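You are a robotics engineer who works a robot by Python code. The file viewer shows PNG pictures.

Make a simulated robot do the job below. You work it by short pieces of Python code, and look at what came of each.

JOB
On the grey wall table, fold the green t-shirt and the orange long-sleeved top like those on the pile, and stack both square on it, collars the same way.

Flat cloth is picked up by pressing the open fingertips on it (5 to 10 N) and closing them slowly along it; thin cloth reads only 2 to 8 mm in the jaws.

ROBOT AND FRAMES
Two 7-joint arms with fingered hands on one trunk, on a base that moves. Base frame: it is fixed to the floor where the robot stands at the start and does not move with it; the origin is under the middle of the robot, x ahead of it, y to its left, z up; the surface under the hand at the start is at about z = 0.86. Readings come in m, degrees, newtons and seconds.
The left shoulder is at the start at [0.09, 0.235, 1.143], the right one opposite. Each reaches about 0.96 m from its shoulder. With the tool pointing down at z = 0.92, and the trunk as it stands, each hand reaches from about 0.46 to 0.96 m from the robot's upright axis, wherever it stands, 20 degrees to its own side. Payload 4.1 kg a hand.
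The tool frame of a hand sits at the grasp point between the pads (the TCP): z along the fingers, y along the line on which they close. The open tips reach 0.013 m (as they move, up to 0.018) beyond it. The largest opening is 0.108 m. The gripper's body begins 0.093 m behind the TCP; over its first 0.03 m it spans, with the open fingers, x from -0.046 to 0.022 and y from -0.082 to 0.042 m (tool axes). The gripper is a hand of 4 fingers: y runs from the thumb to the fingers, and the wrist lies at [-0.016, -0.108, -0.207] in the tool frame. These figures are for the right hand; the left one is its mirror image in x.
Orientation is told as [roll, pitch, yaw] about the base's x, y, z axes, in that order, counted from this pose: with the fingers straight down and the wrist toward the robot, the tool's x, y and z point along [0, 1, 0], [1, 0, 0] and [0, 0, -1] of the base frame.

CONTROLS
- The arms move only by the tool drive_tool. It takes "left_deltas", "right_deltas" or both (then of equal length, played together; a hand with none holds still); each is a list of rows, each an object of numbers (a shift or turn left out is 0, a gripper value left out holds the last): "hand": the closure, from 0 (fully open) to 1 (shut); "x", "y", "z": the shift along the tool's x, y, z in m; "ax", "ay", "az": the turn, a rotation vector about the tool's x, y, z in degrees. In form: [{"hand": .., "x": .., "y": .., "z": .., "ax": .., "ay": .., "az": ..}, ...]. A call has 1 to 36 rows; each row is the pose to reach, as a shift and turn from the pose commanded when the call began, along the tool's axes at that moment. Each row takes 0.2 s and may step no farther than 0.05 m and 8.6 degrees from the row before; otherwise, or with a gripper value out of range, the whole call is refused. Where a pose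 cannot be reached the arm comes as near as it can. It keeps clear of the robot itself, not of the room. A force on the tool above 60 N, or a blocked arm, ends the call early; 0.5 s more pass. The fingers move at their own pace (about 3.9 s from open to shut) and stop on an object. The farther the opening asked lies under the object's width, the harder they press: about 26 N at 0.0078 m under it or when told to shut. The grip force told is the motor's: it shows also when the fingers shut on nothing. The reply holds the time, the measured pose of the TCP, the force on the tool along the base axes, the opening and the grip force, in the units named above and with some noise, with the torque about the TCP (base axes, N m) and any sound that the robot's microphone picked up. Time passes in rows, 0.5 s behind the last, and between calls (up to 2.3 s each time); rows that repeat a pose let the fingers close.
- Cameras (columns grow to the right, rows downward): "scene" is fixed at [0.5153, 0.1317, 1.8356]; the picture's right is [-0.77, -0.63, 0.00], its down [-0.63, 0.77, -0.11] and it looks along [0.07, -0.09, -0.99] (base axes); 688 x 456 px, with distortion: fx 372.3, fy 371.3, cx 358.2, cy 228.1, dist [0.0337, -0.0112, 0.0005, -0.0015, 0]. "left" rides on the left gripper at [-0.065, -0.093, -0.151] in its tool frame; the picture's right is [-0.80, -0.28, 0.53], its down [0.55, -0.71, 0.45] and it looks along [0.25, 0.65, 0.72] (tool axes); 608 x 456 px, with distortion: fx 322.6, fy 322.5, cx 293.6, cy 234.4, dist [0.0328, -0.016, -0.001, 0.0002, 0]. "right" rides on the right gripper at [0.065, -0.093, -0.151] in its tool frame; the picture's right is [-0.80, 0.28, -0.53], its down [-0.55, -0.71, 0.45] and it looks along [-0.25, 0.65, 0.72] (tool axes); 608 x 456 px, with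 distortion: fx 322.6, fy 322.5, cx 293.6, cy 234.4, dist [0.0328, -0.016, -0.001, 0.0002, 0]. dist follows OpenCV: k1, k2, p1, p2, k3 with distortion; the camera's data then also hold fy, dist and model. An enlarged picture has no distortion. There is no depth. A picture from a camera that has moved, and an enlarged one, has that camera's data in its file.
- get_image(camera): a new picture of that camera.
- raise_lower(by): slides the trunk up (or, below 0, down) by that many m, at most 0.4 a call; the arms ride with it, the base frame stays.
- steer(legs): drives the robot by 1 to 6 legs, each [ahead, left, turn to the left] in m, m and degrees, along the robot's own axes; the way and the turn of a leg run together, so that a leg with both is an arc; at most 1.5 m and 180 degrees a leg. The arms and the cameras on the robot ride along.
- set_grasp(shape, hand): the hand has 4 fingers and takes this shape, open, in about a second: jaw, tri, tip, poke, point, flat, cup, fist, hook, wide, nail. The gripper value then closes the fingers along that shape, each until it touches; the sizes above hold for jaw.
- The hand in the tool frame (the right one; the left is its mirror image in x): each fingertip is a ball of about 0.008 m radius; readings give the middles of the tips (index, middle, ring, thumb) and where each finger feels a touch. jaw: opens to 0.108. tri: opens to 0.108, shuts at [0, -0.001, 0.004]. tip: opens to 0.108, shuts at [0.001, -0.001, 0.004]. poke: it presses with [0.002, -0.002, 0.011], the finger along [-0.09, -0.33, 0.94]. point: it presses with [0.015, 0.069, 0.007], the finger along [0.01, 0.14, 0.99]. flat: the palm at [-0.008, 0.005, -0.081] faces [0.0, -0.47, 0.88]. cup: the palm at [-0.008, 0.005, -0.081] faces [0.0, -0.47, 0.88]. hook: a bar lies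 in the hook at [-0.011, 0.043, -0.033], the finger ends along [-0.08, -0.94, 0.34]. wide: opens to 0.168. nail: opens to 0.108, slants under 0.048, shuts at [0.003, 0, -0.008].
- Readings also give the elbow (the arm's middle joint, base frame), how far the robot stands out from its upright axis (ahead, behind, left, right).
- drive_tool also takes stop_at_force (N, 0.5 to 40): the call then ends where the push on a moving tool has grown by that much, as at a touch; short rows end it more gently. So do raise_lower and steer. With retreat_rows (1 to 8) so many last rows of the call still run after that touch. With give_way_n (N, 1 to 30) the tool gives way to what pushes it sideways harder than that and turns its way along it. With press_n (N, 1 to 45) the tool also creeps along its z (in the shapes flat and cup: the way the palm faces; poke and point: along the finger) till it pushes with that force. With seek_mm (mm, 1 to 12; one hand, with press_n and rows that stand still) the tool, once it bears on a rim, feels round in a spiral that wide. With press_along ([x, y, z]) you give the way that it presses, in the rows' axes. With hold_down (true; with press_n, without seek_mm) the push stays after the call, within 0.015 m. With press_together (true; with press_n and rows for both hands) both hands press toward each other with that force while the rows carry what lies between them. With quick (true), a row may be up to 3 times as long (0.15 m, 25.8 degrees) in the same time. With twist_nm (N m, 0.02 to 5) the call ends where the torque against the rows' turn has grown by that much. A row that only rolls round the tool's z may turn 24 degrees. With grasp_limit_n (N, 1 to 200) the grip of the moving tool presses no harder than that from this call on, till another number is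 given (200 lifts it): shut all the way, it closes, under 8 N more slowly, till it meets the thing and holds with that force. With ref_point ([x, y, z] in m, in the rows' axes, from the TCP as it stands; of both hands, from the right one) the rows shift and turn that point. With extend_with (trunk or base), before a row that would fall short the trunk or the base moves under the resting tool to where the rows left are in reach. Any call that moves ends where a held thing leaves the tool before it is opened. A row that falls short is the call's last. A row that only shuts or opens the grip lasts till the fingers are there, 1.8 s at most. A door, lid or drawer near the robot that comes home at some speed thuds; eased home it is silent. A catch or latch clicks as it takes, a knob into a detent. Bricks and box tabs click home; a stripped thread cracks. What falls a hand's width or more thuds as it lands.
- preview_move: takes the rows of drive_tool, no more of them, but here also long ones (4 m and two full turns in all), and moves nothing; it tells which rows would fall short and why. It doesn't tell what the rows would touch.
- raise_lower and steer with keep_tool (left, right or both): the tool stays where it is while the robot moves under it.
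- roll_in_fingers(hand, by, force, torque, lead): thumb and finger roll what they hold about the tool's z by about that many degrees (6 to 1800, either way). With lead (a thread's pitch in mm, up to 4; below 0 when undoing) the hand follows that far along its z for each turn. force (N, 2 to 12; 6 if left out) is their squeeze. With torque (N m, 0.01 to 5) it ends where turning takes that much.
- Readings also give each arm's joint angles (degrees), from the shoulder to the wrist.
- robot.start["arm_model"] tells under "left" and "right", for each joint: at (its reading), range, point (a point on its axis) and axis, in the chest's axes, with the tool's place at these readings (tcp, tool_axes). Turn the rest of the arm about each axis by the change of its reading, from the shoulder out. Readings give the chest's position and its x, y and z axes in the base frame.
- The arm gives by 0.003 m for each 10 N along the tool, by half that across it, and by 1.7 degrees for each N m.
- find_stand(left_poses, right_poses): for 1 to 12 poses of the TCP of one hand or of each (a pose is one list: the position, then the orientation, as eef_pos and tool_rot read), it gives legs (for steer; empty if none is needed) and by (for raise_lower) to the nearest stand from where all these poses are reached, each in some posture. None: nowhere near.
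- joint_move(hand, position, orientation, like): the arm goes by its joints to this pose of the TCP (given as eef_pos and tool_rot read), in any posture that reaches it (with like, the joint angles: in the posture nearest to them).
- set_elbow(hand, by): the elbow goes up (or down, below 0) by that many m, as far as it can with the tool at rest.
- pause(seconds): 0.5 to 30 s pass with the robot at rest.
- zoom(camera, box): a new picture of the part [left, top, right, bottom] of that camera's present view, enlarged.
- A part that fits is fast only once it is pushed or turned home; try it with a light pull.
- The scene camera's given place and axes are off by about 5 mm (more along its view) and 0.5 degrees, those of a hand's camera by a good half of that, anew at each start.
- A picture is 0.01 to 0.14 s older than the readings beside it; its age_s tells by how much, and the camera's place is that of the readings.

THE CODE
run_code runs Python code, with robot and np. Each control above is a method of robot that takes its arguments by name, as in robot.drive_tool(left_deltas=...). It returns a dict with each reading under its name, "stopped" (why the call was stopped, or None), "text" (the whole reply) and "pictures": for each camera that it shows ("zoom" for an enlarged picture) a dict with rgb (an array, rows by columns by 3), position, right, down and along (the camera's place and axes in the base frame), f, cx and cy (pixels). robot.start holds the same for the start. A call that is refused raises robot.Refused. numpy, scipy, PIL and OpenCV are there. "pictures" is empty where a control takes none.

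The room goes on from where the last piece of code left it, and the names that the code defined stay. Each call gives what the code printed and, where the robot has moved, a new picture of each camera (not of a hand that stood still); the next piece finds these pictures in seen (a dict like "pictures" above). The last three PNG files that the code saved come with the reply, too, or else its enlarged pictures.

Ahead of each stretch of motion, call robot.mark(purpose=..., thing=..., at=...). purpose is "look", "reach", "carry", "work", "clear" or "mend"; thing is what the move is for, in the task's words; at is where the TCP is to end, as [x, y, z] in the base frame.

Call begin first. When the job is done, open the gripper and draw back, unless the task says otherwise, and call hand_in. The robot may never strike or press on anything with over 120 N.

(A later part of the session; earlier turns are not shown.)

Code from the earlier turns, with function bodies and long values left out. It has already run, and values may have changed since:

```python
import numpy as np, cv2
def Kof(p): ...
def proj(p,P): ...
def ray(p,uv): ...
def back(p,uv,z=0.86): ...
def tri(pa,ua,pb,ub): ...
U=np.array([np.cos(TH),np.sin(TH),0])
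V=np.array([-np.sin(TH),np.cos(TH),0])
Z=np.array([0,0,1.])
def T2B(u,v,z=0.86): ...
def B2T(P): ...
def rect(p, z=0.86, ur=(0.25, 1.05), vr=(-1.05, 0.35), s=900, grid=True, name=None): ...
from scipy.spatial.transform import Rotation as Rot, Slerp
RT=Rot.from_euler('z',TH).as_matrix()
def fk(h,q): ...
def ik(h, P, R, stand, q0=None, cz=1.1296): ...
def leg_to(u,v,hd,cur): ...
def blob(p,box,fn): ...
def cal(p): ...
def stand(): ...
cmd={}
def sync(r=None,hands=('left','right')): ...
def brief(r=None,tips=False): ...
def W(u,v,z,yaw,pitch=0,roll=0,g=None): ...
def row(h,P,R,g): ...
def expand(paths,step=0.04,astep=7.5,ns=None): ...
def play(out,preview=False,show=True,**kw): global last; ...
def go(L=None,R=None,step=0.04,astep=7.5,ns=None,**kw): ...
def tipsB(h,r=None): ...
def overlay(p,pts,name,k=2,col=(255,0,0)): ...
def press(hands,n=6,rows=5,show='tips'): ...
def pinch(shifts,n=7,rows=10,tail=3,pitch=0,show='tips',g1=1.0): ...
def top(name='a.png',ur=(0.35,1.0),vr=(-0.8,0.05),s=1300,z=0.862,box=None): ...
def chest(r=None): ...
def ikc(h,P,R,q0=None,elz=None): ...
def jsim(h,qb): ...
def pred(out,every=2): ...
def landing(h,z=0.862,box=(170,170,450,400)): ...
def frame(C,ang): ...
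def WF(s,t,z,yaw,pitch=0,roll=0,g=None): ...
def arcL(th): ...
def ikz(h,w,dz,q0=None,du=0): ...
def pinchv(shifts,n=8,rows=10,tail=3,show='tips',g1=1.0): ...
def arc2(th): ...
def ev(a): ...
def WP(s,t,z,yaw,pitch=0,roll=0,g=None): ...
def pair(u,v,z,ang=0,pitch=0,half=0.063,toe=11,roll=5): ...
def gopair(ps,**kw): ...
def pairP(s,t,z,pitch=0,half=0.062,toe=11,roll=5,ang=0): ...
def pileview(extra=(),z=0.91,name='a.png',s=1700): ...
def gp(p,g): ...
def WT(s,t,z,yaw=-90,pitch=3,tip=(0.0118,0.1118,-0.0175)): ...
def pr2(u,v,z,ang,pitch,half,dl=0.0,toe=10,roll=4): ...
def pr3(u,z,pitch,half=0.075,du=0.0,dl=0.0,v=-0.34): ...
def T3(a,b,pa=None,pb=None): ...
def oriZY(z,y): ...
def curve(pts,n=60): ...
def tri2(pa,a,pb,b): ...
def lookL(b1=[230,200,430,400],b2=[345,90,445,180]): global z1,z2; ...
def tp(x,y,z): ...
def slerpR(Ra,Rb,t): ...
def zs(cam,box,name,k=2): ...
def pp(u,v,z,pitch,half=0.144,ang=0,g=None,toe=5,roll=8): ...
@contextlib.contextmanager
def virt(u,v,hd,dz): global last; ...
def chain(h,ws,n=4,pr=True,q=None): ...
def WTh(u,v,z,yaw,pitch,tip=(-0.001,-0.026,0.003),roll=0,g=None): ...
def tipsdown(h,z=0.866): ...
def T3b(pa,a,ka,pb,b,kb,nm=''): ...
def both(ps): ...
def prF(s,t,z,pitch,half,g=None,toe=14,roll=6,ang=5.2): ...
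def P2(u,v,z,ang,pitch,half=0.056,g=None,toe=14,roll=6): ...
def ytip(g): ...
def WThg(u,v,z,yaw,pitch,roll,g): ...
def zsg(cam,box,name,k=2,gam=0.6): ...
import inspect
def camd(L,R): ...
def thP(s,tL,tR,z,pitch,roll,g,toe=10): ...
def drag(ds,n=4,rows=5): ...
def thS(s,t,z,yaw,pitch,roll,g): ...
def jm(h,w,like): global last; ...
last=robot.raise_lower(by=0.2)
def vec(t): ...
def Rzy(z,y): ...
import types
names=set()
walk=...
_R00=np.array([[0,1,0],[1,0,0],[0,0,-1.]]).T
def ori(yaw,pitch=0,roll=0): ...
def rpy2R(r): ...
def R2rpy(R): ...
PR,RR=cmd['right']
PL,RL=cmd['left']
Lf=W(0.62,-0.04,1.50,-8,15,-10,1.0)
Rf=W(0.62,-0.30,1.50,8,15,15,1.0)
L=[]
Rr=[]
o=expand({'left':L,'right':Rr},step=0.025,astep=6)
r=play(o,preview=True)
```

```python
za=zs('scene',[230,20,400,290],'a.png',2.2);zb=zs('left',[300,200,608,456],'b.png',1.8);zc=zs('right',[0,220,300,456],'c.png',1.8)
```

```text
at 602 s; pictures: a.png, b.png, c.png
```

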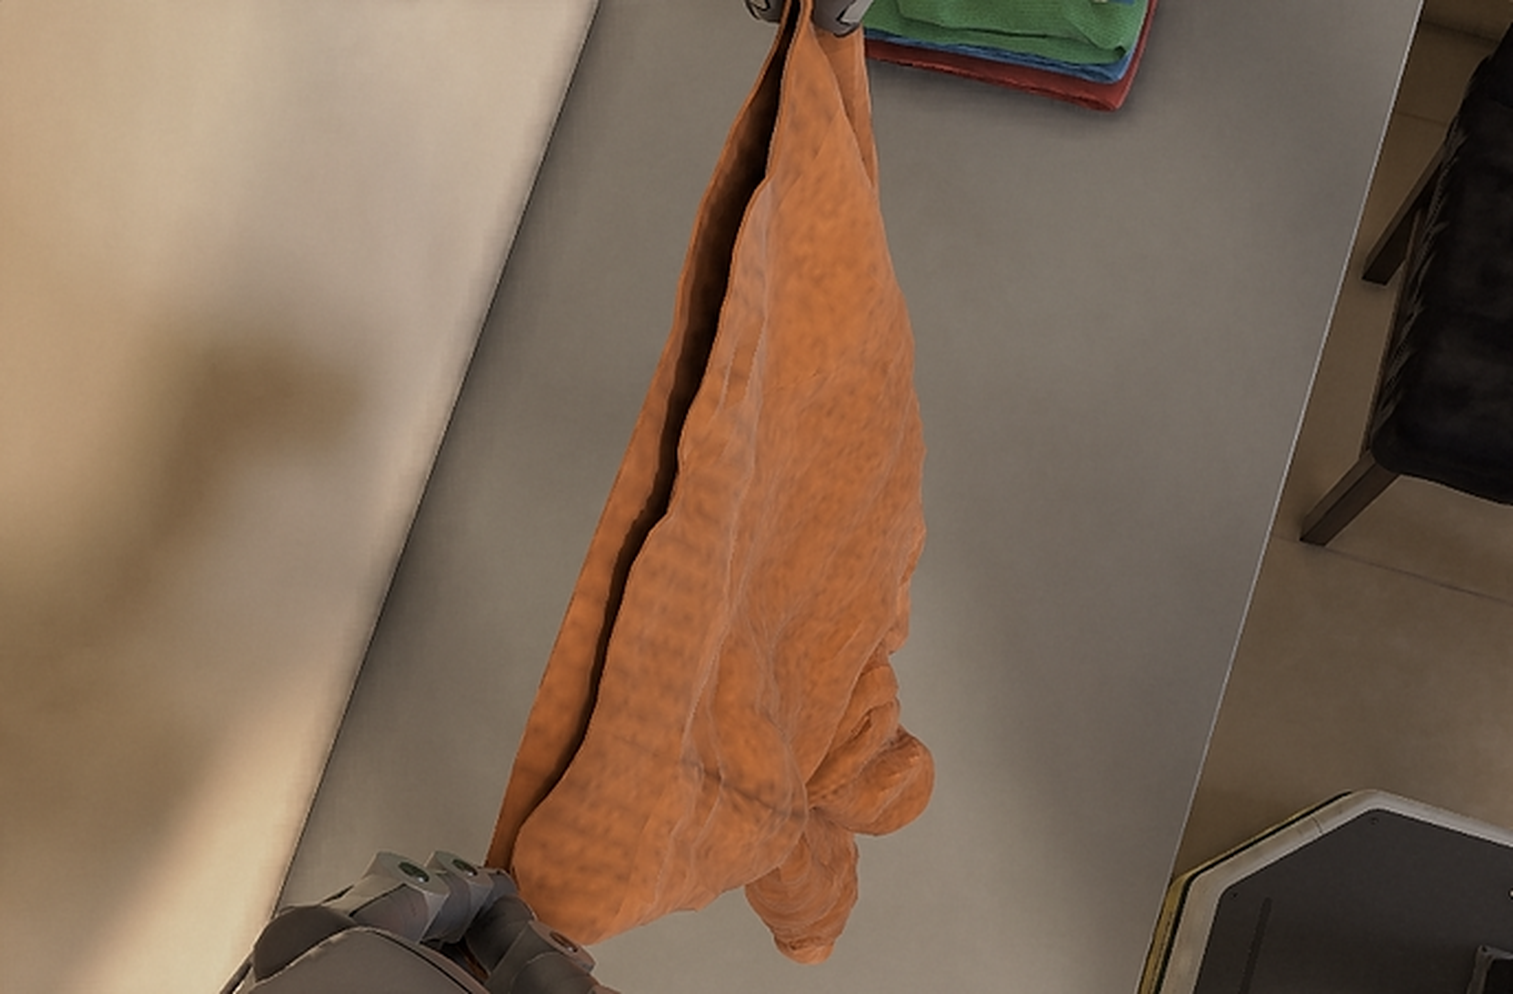

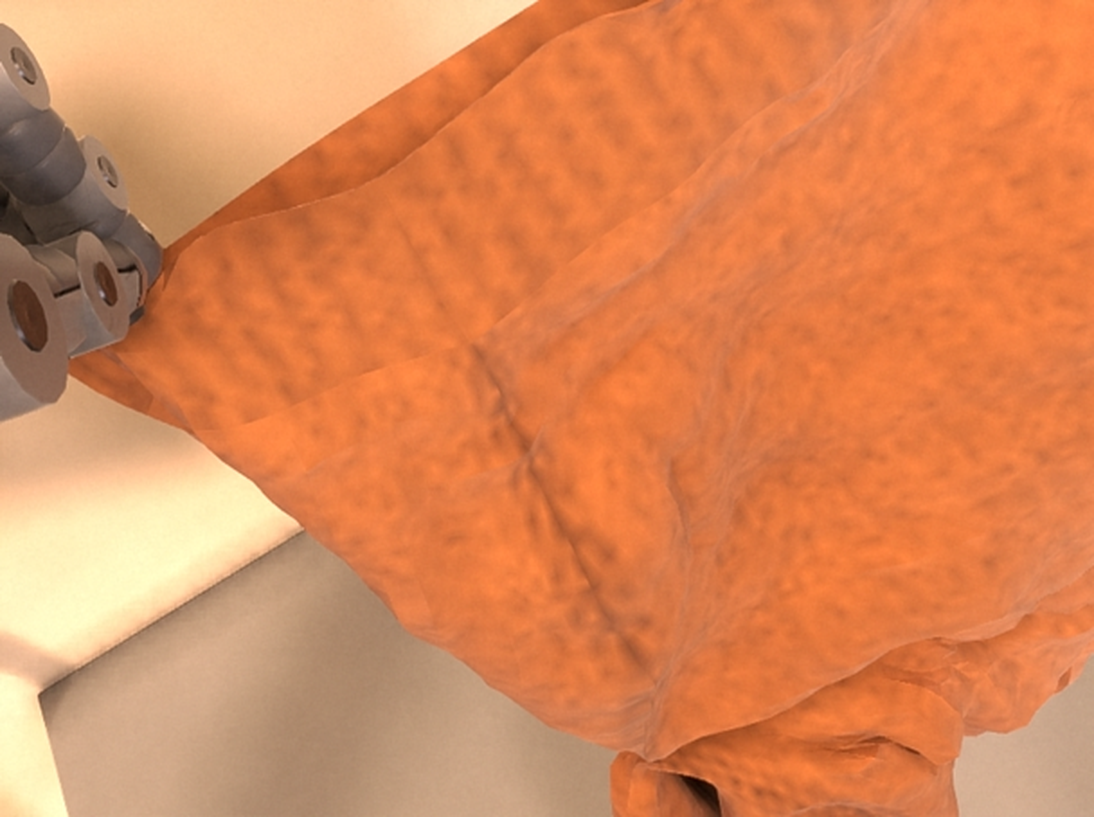

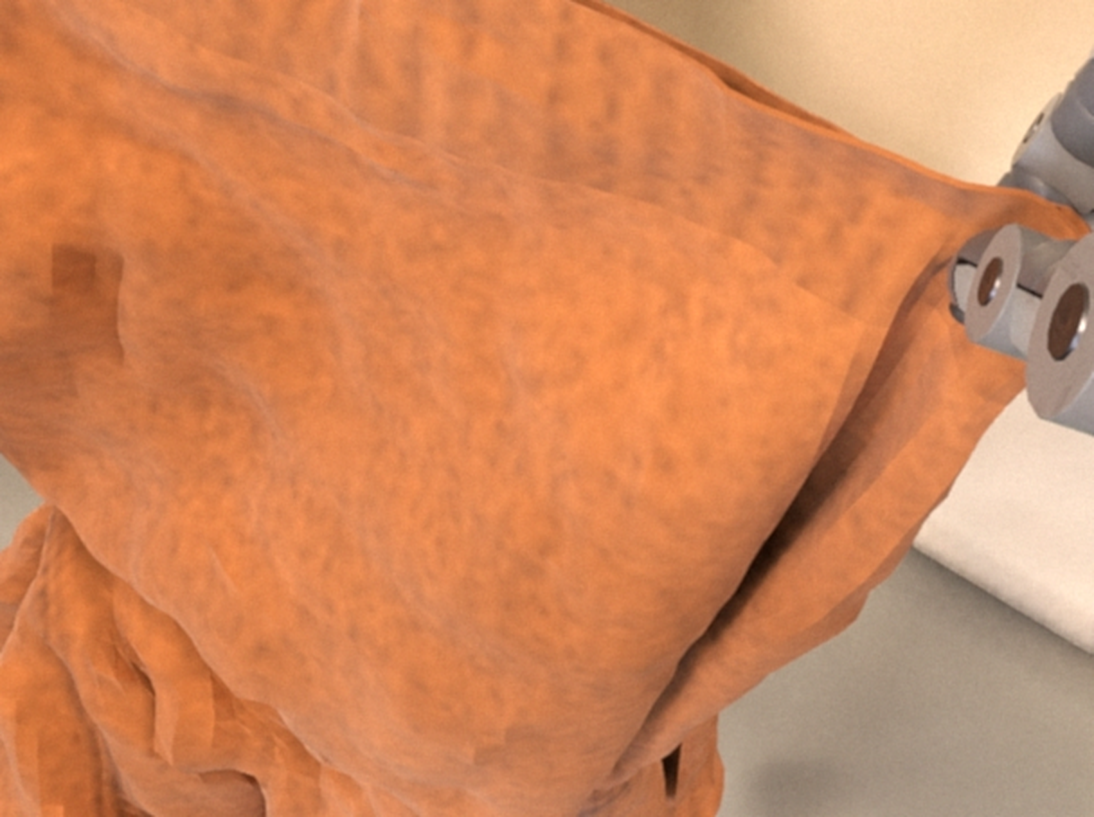

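```python
def shake(seq):
    out={h:[(cmd[h][0]+vec(d),cmd[h][1],None) for d in seq] for h in ('left','right')}
    return play(out,quick=True,show='tips')
robot.mark(purpose='work',thing='orange long-sleeved top',at=cmd['right'][0].tolist())
up=(0.05,0,0.04);dn=(-0.02,0,-0.07)
shake([up,dn,up,dn,up,dn,(0.02,0,0),(0.02,0,0)])
za=zs('scene',[200,0,420,300],'a.png',2)
```

```text
t 605.2 stopped: None
left uvz [ 0.6412 -0.0396  1.4998] rpy [ -9.8 -15.   -8.3] F [-1.  -0.2  0.6] w 0.0 gf 26.1 q [112, 62, -79, 112, 74, -65, 79] el [0.33 0.33 1.6 ]
   tips [[-0.007, 0.0109, 0.0064], [0.0107, 0.0062, 0.005], [0.0282, 0.0006, 0.0003], [-0.0027, 0.0041, -0.0015]] {}
right uvz [ 0.6396 -0.2989  1.4996] rpy [ 14.9 -15.1   8.1] F [ 1.7 -0.4  0.6] w 0.0033 gf 26.1 q [76, 62, -28, 112, 71, -85, 57] el [ 0.34 -0.6   1.43]
   tips [[0.0008, 0.0136, 0.0052], [-0.0113, 0.0056, 0.0035], [-0.0269, 0.003, 0.0002], [0.0031, -0.001, 0.0003]] {}
["left joints allow a turn about the tool's z of: [140.0, -140.0]", "right joints allow a turn about the tool's z of: [150.0, -130.0]"]
at 605 s; pictures: scene, right, left, a.png
```

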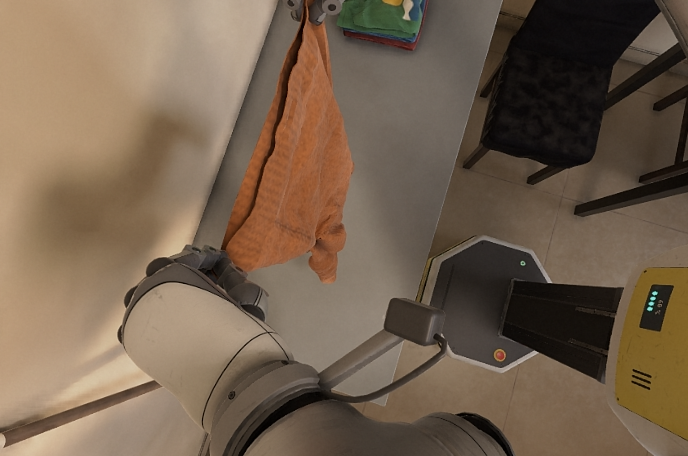

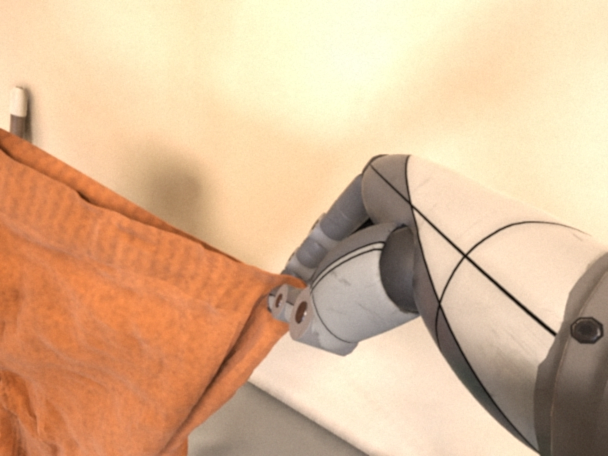

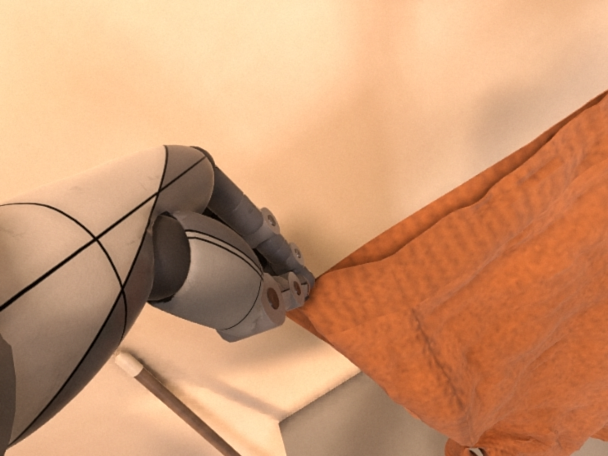

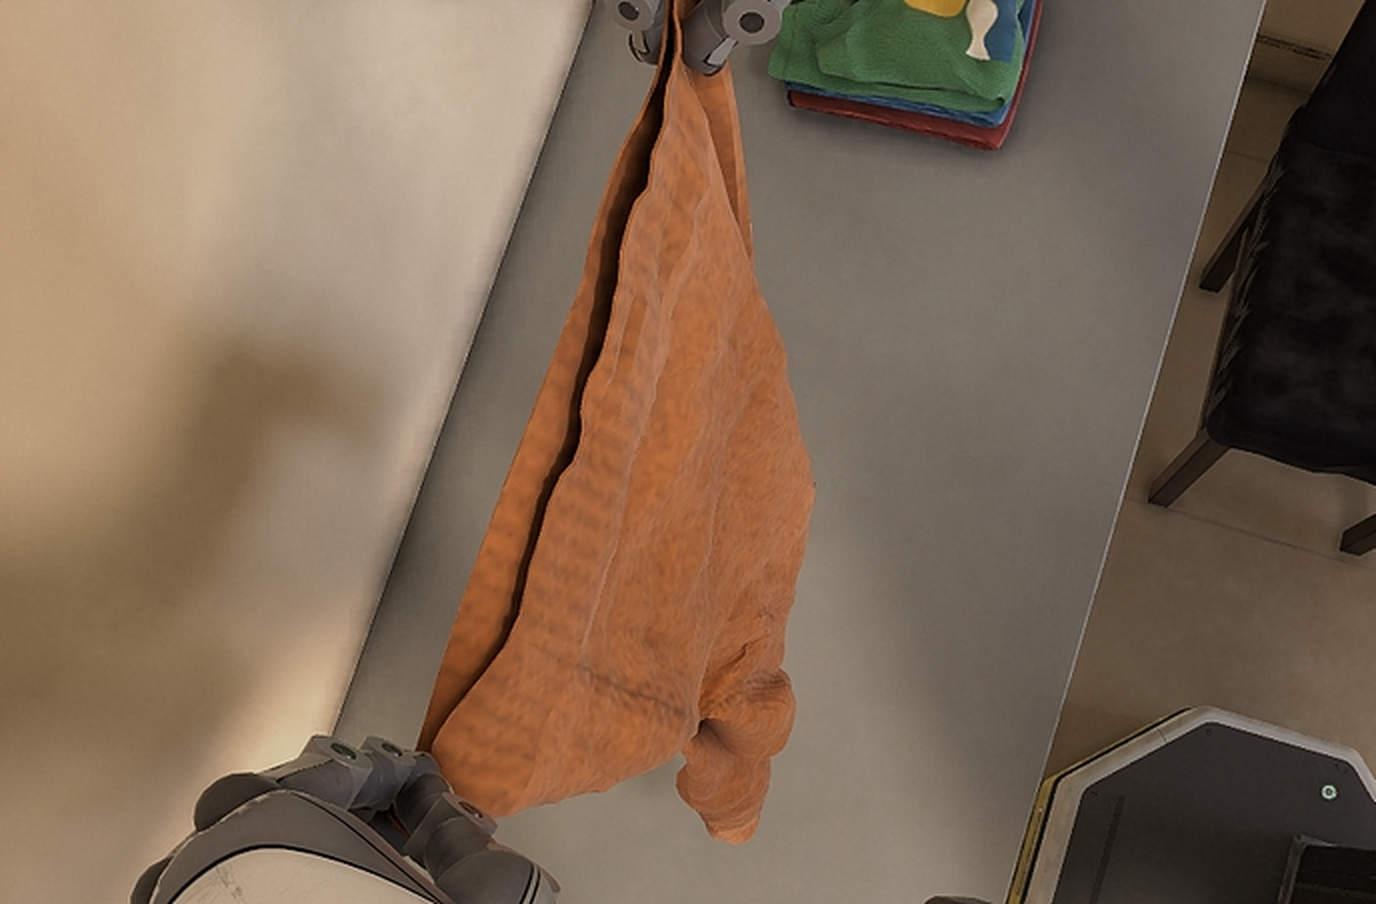

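```python
def HP(u,v,z,pitch,half=0.13,g=1.0,ang=0,toe=8,roll=12): return gp(pair(u,v,z,ang,pitch,half,toe,roll),g)
with virt(-0.17,-0.18,0,0):
    for i,h in enumerate(('left','right')):
        q=None
        for w_ in (HP(0.5,-0.25,1.5,15),HP(0.40,-0.23,1.49,5),HP(0.32,-0.21,1.46,-8),HP(0.32,-0.21,1.42,-10)):
            q,e,er,el=ikc(h,w_[i][0],w_[i][1],q0=q);print(h,B2T(w_[i][0])[0].round(3),q.round(0),round(e,3),round(er,1),el.round(2))
```

```text
left [ 0.5  -0.12  1.5 ] [111.  62. -78. 112.  74. -63.  80.] 0.0 0.0 [0.19 0.25 1.59]
left [ 0.4  -0.1   1.49] [116.  69. -75. 124.  89. -70.  82.] 0.0 0.0 [0.15 0.29 1.61]
left [ 0.32 -0.08  1.46] [118.  74. -73. 130. 105. -75.  83.] 0.0 0.0 [0.13 0.31 1.61]
left [ 0.32 -0.08  1.42] [114.  73. -75. 133. 102. -72.  85.] 0.0 0.0 [0.14 0.31 1.6 ]
right [ 0.5  -0.38  1.5 ] [ 77.  62. -30. 112.  70. -86.  56.] 0.0 0.0 [ 0.21 -0.67  1.44]
right [ 0.4  -0.36  1.49] [ 80.  66. -28. 124.  84. -96.  69.] 0.0 0.0 [ 0.19 -0.68  1.46]
right [ 0.32 -0.34  1.46] [  83.   67.  -28.  130.  101. -102.   80.] 0.0 0.0 [ 0.18 -0.69  1.48]
right [ 0.32 -0.34  1.42] [ 78.  68. -29. 133.  98. -99.  81.] 0.0 0.0 [ 0.18 -0.69  1.46]
at 605 s; pictures: none, as the robot has not moved
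```

```python
robot.mark(purpose='work',thing='orange long-sleeved top',at=T2B(0.32,-0.34,1.22).tolist())
last=robot.steer(legs=[leg_to(-0.17,-0.18,0,last['robot x, y, heading'])]);sync();print(stand())
o=expand(both([HP(0.40,-0.23,1.49,5),HP(0.32,-0.21,1.47,-8),HP(0.315,-0.21,1.43,-10)]),step=0.03,astep=6)
play(o,show=False)
last=robot.raise_lower(by=-0.2);sync();brief(tips=True);print(last['chest position'])
za=zs('scene',[330,80,560,320],'a.png',2)
```

```text
(np.float64(-0.16941543780206023), np.float64(-0.1827283761060013), np.float64(0.3000000000000007))
t 613.8 stopped: None
left uvz [ 0.3145 -0.0803  1.2312] rpy [-12.2   9.7  -8.3] F [-0.1  0.4 -0.5] w 0.0 gf 26.0 q [115, 74, -74, 133, 104, -73, 84] el [0.13 0.31 1.41]
   tips [[-0.007, 0.0109, 0.0064], [0.0107, 0.0062, 0.005], [0.0282, 0.0006, 0.0003], [-0.0027, 0.0041, -0.0015]] {}
right uvz [ 0.3144 -0.3392  1.2302] rpy [12.  10.   7.9] F [ 0.2 -1.  -1.4] w 0.0033 gf 25.6 q [83, 71, -34, 133, 101, -95, 81] el [ 0.16 -0.7   1.29]
   tips [[0.0008, 0.0136, 0.0052], [-0.0113, 0.0056, 0.0035], [-0.0269, 0.003, 0.0002], [0.0031, -0.001, 0.0003]] {}
[-0.0856, -0.2301, 1.1821]
at 614 s; pictures: scene, right, left, a.png
```

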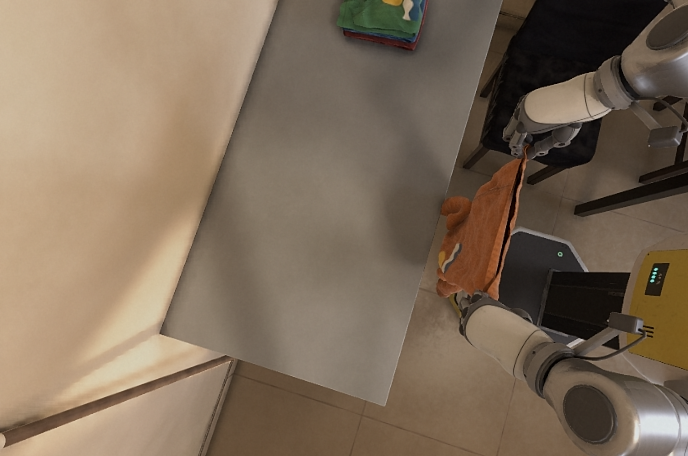

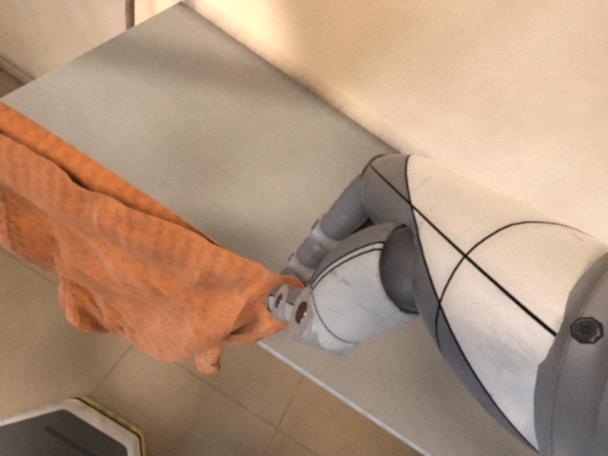

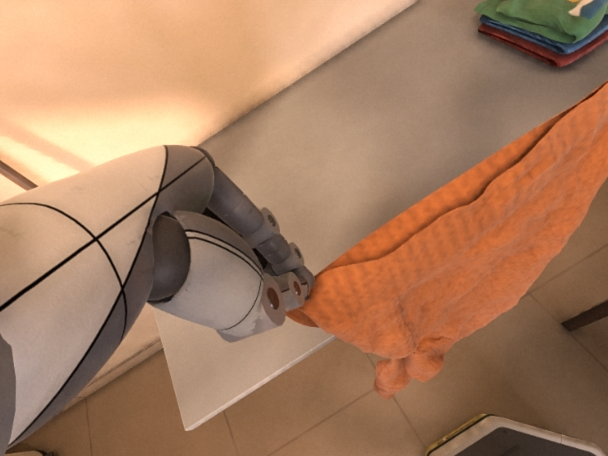

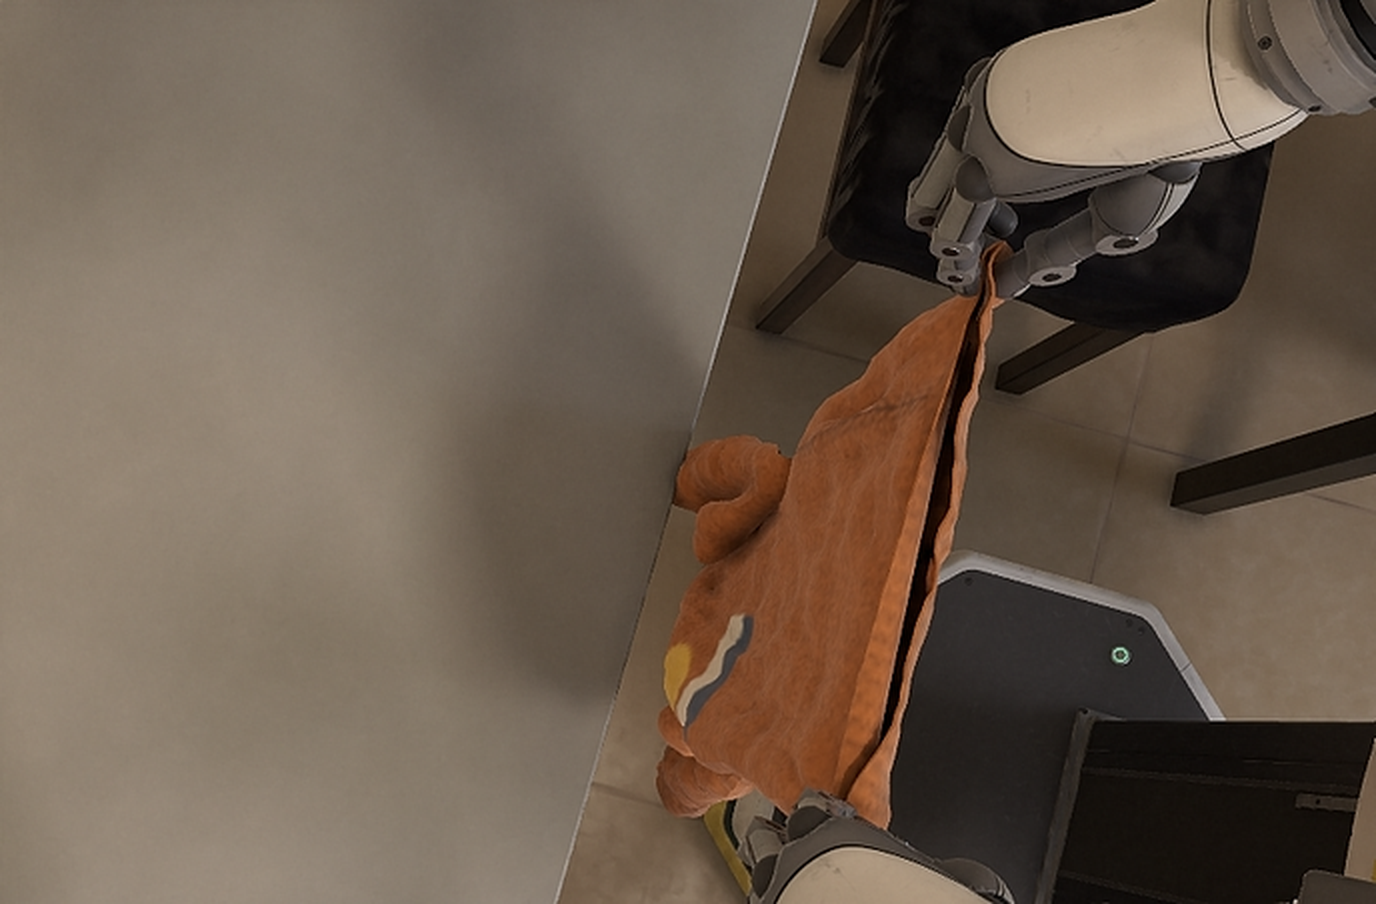

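```python
o=expand(both([HP(0.42,-0.21,1.18,-5),HP(0.53,-0.21,1.10,-8)]),step=0.025,astep=6);pred(o,5)
robot.mark(purpose='work',thing='orange long-sleeved top',at=T2B(0.8,-0.34,0.95).tolist())
play(o,show=False)
last=robot.steer(legs=[leg_to(0.0,-0.195,0,last['robot x, y, heading'])]);sync();print(stand());brief()
```

```text
left 0 [ 0.336 -0.08   1.221] [113.  72. -76. 131. 100. -71.  83.] 0.0 [0.14 0.31 1.4 ]
left 5 [ 0.438 -0.08   1.167] [105.  66. -81. 120.  86. -64.  78.] 0.0 [0.18 0.29 1.36]
left 10 [ 0.53 -0.08  1.1 ] [ 98.  56. -85. 102.  85. -60.  67.] 0.0 [0.23 0.25 1.32]
right 0 [ 0.335 -0.339  1.22 ] [ 81.  70. -36. 131.  97. -94.  79.] 0.0 [ 0.17 -0.7   1.27]
right 5 [ 0.438 -0.34   1.167] [ 76.  64. -43. 120.  81. -87.  68.] 0.0 [ 0.2  -0.68  1.23]
right 10 [ 0.53 -0.34  1.1 ] [ 74.  55. -50. 102.  75. -81.  58.] 0.0 [ 0.23 -0.64  1.2 ]
(np.float64(0.002037023243478714), np.float64(-0.1960705498954535), np.float64(0.0))
t 619.2 stopped: None
left uvz [ 0.6978 -0.0972  1.0984] rpy [-11.7   8.3  -8.1] F [-1.9 -0.1  0. ] w 0.0 gf 26.0 q [99, 57, -84, 103, 85, -60, 68] el [0.4  0.23 1.32]
right uvz [ 0.6964 -0.3589  1.0996] rpy [11.9  7.7  7.7] F [ 0.3 -0.6 -0.8] w 0.0033 gf 25.9 q [73, 55, -48, 104, 74, -83, 58] el [ 0.4  -0.66  1.19]
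at 619 s; pictures: scene, right, left
```

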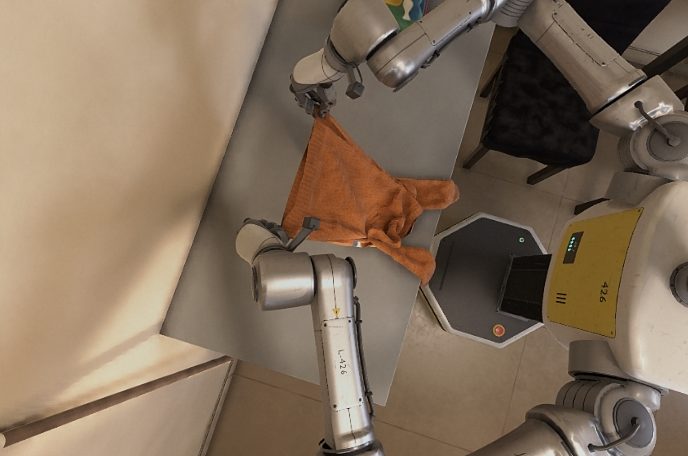

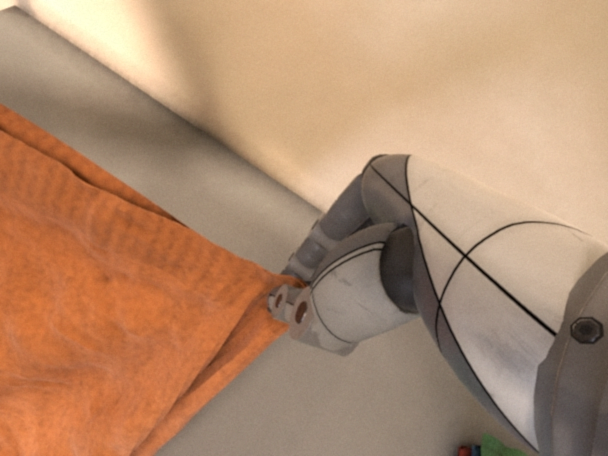

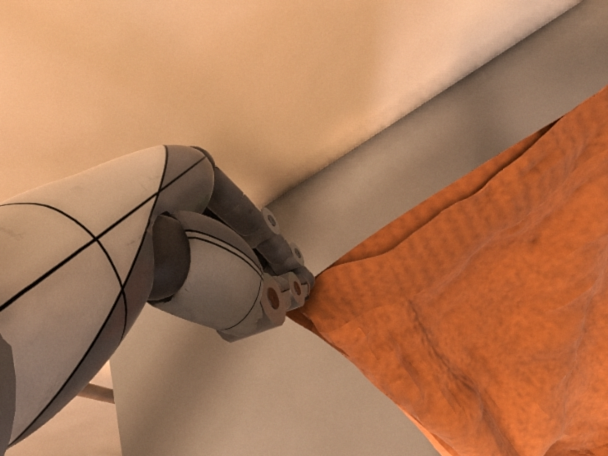

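```python
o=expand(both([HP(0.77,-0.225,1.0,-14),HP(0.815,-0.225,0.895,-20)]),step=0.025,astep=6);pred(o,5)
play(o)
_=top('a.png',ur=(0.25,0.92),vr=(-0.55,0.12),s=1500,z=0.87)
```

```text
left 0 [ 0.712 -0.097  1.079] [ 97.  54. -85.  99.  86. -59.  66.] 0.0 [0.41 0.22 1.3 ]
left 5 [ 0.779 -0.095  0.979] [ 89.  42. -86.  75.  90. -58.  51.] 0.0 [0.45 0.16 1.24]
left 9 [ 0.815 -0.095  0.895] [ 84.  27. -83.  48.  95. -60.  34.] 0.0 [0.47 0.08 1.17]
right 0 [ 0.711 -0.358  1.08 ] [ 73.  53. -49.  99.  73. -81.  55.] 0.0 [ 0.4  -0.65  1.18]
right 5 [ 0.779 -0.355  0.979] [ 72.  41. -55.  75.  73. -76.  42.] 0.0 [ 0.44 -0.58  1.15]
right 9 [ 0.815 -0.355  0.895] [ 74.  29. -57.  49.  76. -71.  28.] 0.0 [ 0.46 -0.5   1.12]
t 623.0 stopped: None
left uvz [ 0.8168 -0.0954  0.8948] rpy [-12.   19.8  -7.8] F [-0.3  0.4 -0.5] w 0.0 gf 26.3 q [84, 29, -83, 51, 94, -59, 37] el [0.47 0.09 1.18]
right uvz [ 0.8151 -0.3556  0.8958] rpy [12.  19.8  8. ] F [-0.2 -0.4 -0.9] w 0.0033 gf 25.9 q [73, 30, -56, 53, 74, -72, 30] el [ 0.45 -0.52  1.12]
["left joints allow a turn about the tool's z of: [20.0, -40.0]", "right joints allow a turn about the tool's z of: [40.0, -20.0]"]
at 623 s; pictures: scene, right, left, a.png
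```

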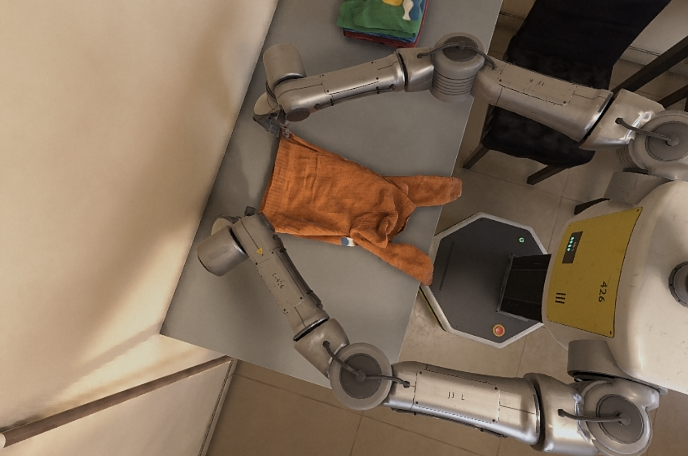

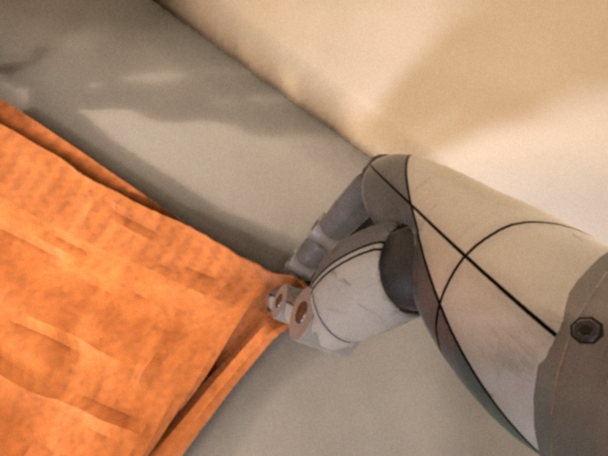

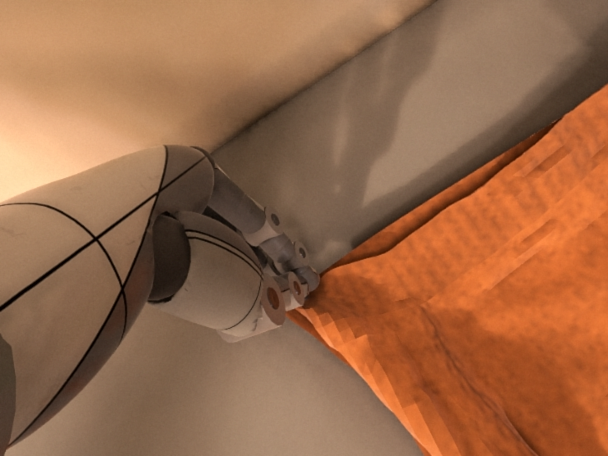

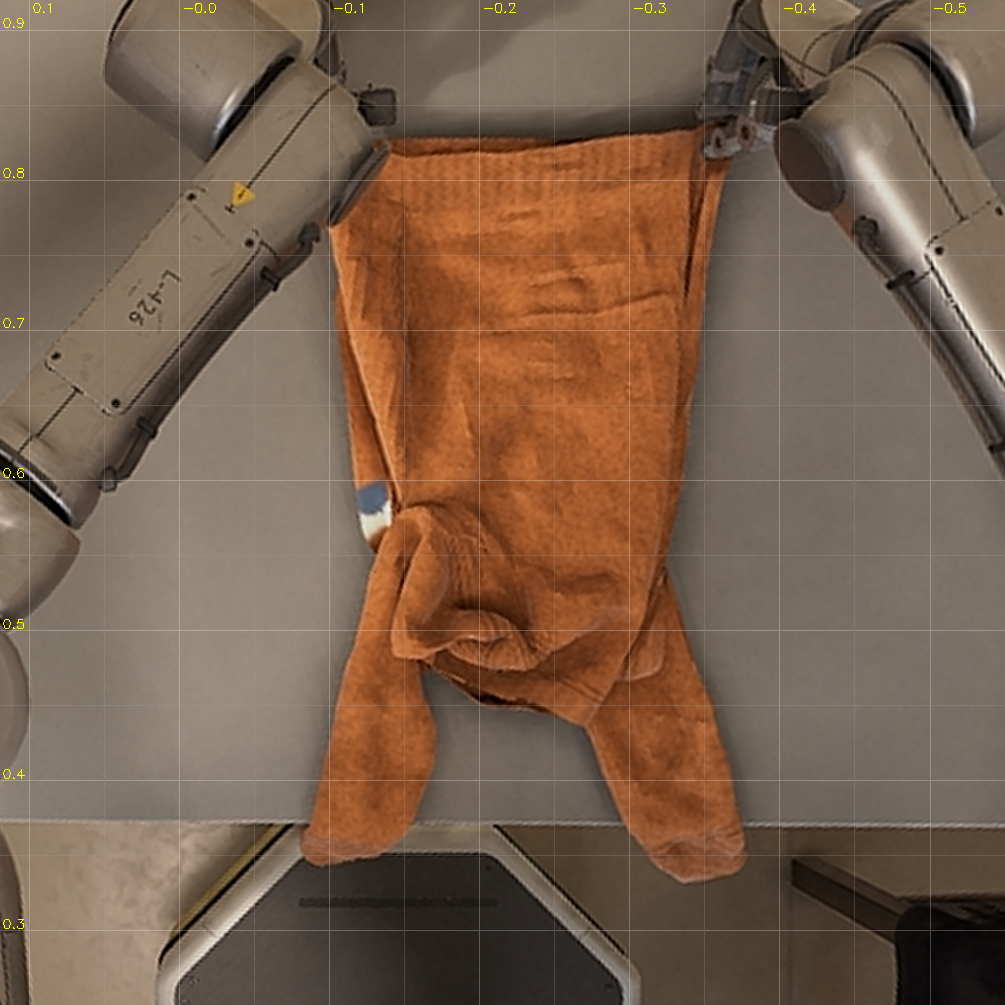

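```python
path=[HP(0.825,-0.225,0.886,-14,g=0.85),HP(0.842,-0.225,0.89,-6,g=0.6,half=0.133),HP(0.84,-0.225,0.95,0,g=0.55,half=0.14,roll=6),HP(0.60,-0.225,1.02,-8,g=0.6,half=0.20,roll=0,toe=0)]
o=expand(both(path),step=0.03,astep=6,ns=[3,4,2,0]);pred(o,6)
robot.mark(purpose='clear',thing='orange long-sleeved top',at=path[-1][0][0].tolist())
play(o)
pt=top('a.png',ur=(0.25,0.92),vr=(-0.55,0.12),s=1500,z=0.87)
```

```text
left 0 [ 0.818 -0.095  0.892] [ 83.  29. -84.  51.  93. -57.  37.] 0.0 [0.47 0.09 1.17]
left 6 [ 0.842 -0.092  0.89 ] [ 81.  34. -85.  61.  80. -45.  47.] 0.0 [0.46 0.13 1.16]
left 12 [ 0.76  -0.065  0.973] [ 84.  50. -85.  95.  63. -57.  69.] 0.0 [0.43 0.22 1.22]
left 18 [ 0.6   -0.025  1.02 ] [ 89.  66. -84. 127.  66. -73.  86.] 0.0 [0.37 0.3  1.28]
right 0 [ 0.818 -0.355  0.892] [ 72.  30. -56.  52.  73. -70.  30.] 0.0 [ 0.46 -0.51  1.12]
right 6 [ 0.842 -0.358  0.89 ] [ 67.  33. -55.  60.  64. -59.  34.] 0.0 [ 0.44 -0.54  1.09]
right 12 [ 0.76  -0.385  0.973] [ 64.  48. -53.  94.  54. -73.  52.] 0.0 [ 0.4  -0.63  1.11]
right 18 [ 0.6   -0.425  1.02 ] [ 60.  64. -49. 126.  62. -90.  70.] 0.0 [ 0.34 -0.72  1.16]
t 628.0 stopped: None
left uvz [ 0.599  -0.0247  1.0206] rpy [ 0.1  7.9 -0.1] F [-0.3 -1.4  0.1] w 0.0421 gf 0.2 q [96, 67, -93, 128, 66, -68, 88] el [0.36 0.29 1.31]
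right uvz [ 0.599  -0.4249  1.0211] rpy [-0.2  8.1 -0.1] F [ 0.2 -0.8 -1.7] w 0.0444 gf 0.1 q [63, 66, -52, 127, 63, -88, 71] el [ 0.33 -0.72  1.17]
["left joints allow a turn about the tool's z of: [230.0, -140.0]", "right joints allow a turn about the tool's z of: [110.0, -220.0]"]
at 628 s; pictures: scene, right, left, a.png
```

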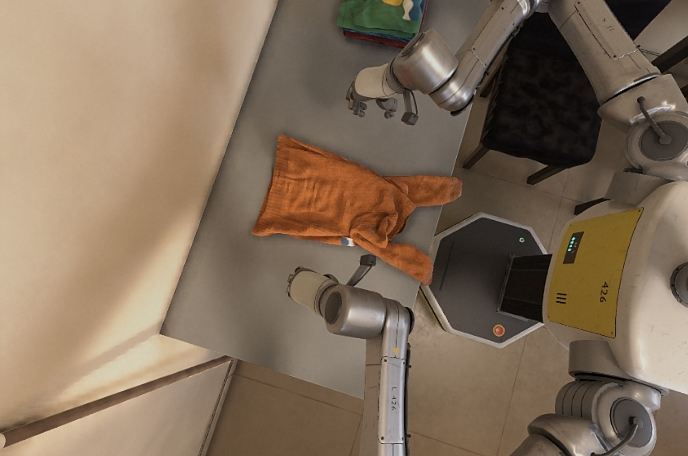

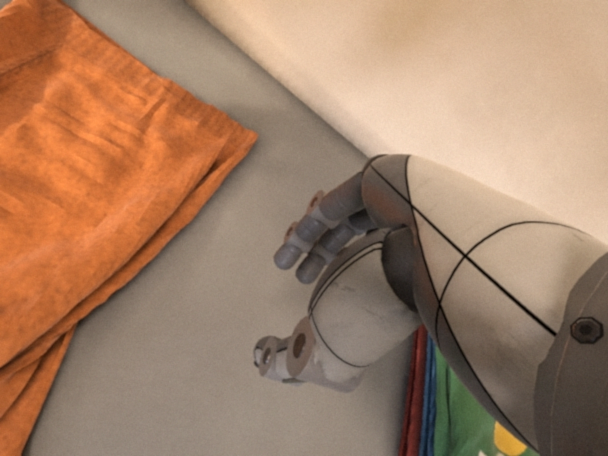

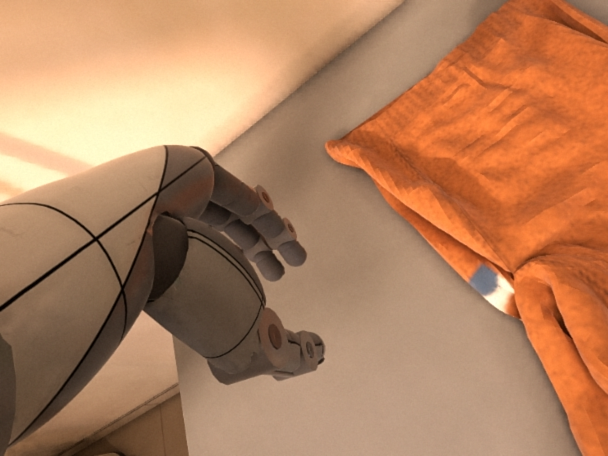

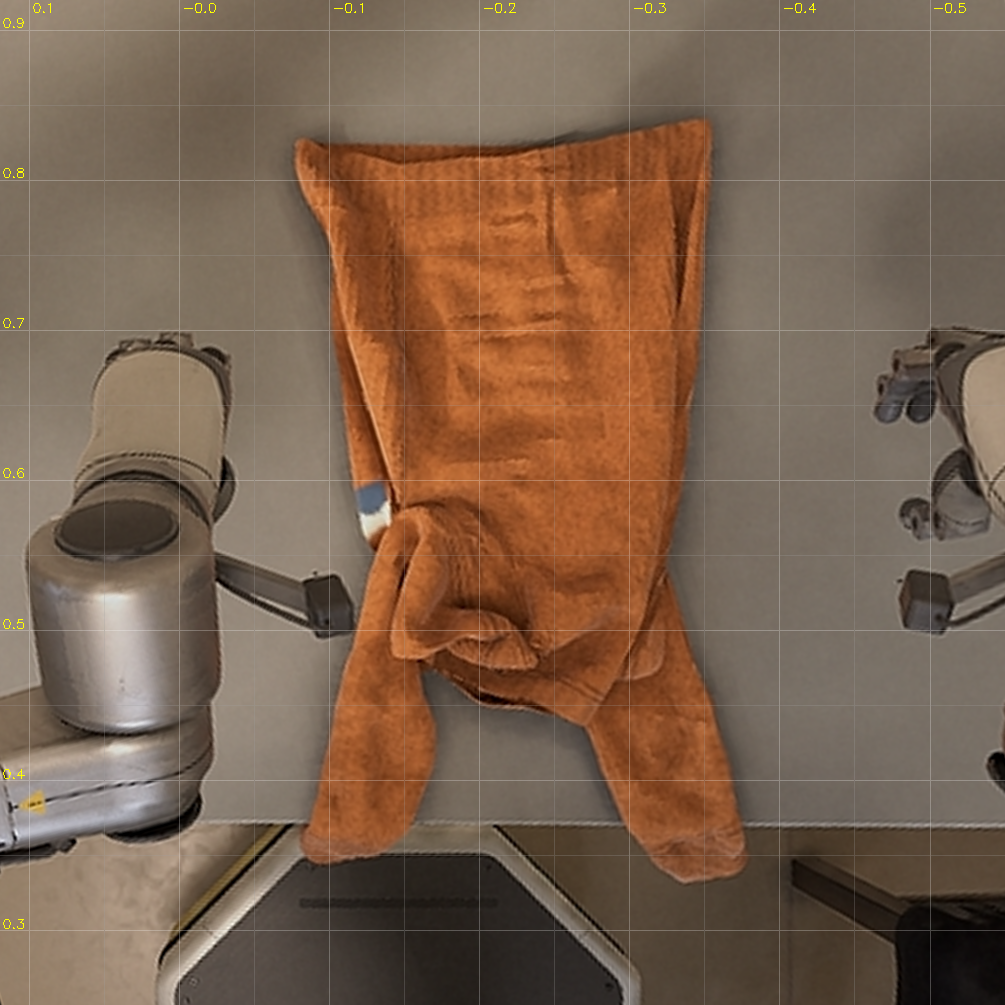

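```python
robot.mark(purpose='reach',thing='orange long-sleeved top',at=T2B(0.38,-0.35,0.95).tolist())
last=robot.steer(legs=[leg_to(-0.13,-0.21,0,last['robot x, y, heading'])]);sync();print(stand())
L=[W(0.385,-0.10,0.97,-15,0,0,0.6)];Rr=[W(0.38,-0.355,0.97,15,0,0,0.6)]
o=expand({'left':L,'right':Rr},step=0.03,astep=6);pred(o,6);play(o)
za=zs('scene',[330,150,480,300],'a.png',2)
```

```text
(np.float64(-0.13656040848505602), np.float64(-0.20903326250717763), np.float64(0.0))
left 0 [ 0.451 -0.05   1.01 ] [ 94.  67. -94. 131.  62. -67.  90.] 0.0 [0.23 0.28 1.3 ]
left 4 [ 0.385 -0.1    0.97 ] [ 86.  63. -95. 143.  41. -70.  96.] 0.0 [0.25 0.27 1.26]
right 0 [ 0.451 -0.421  1.01 ] [ 61.  65. -53. 130.  60. -87.  72.] 0.0 [ 0.2  -0.73  1.16]
right 4 [ 0.38  -0.355  0.97 ] [  39.   43.  -36.  143.   38. -105.   58.] 0.0 [ 0.19 -0.66  0.98]
t 632.3 stopped: None
left uvz [ 0.386  -0.0998  0.9696] rpy [ -0.2   0.  -15. ] F [-0.   0.7 -1.9] w 0.0421 gf 0.1 q [87, 64, -96, 143, 40, -69, 97] el [0.24 0.27 1.26]
right uvz [ 0.3806 -0.3556  0.9697] rpy [ 0.  -0.2 15.3] F [ 1.4 -0.6  1.4] w 0.0444 gf 0.0 q [42, 49, -42, 144, 40, -100, 64] el [ 0.19 -0.69  1.02]
["left joints allow a turn about the tool's z of: [50.0, -80.0]", "right joints allow a turn about the tool's z of: [80.0, -250.0]"]
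at 632 s; pictures: scene, right, left, a.png
```

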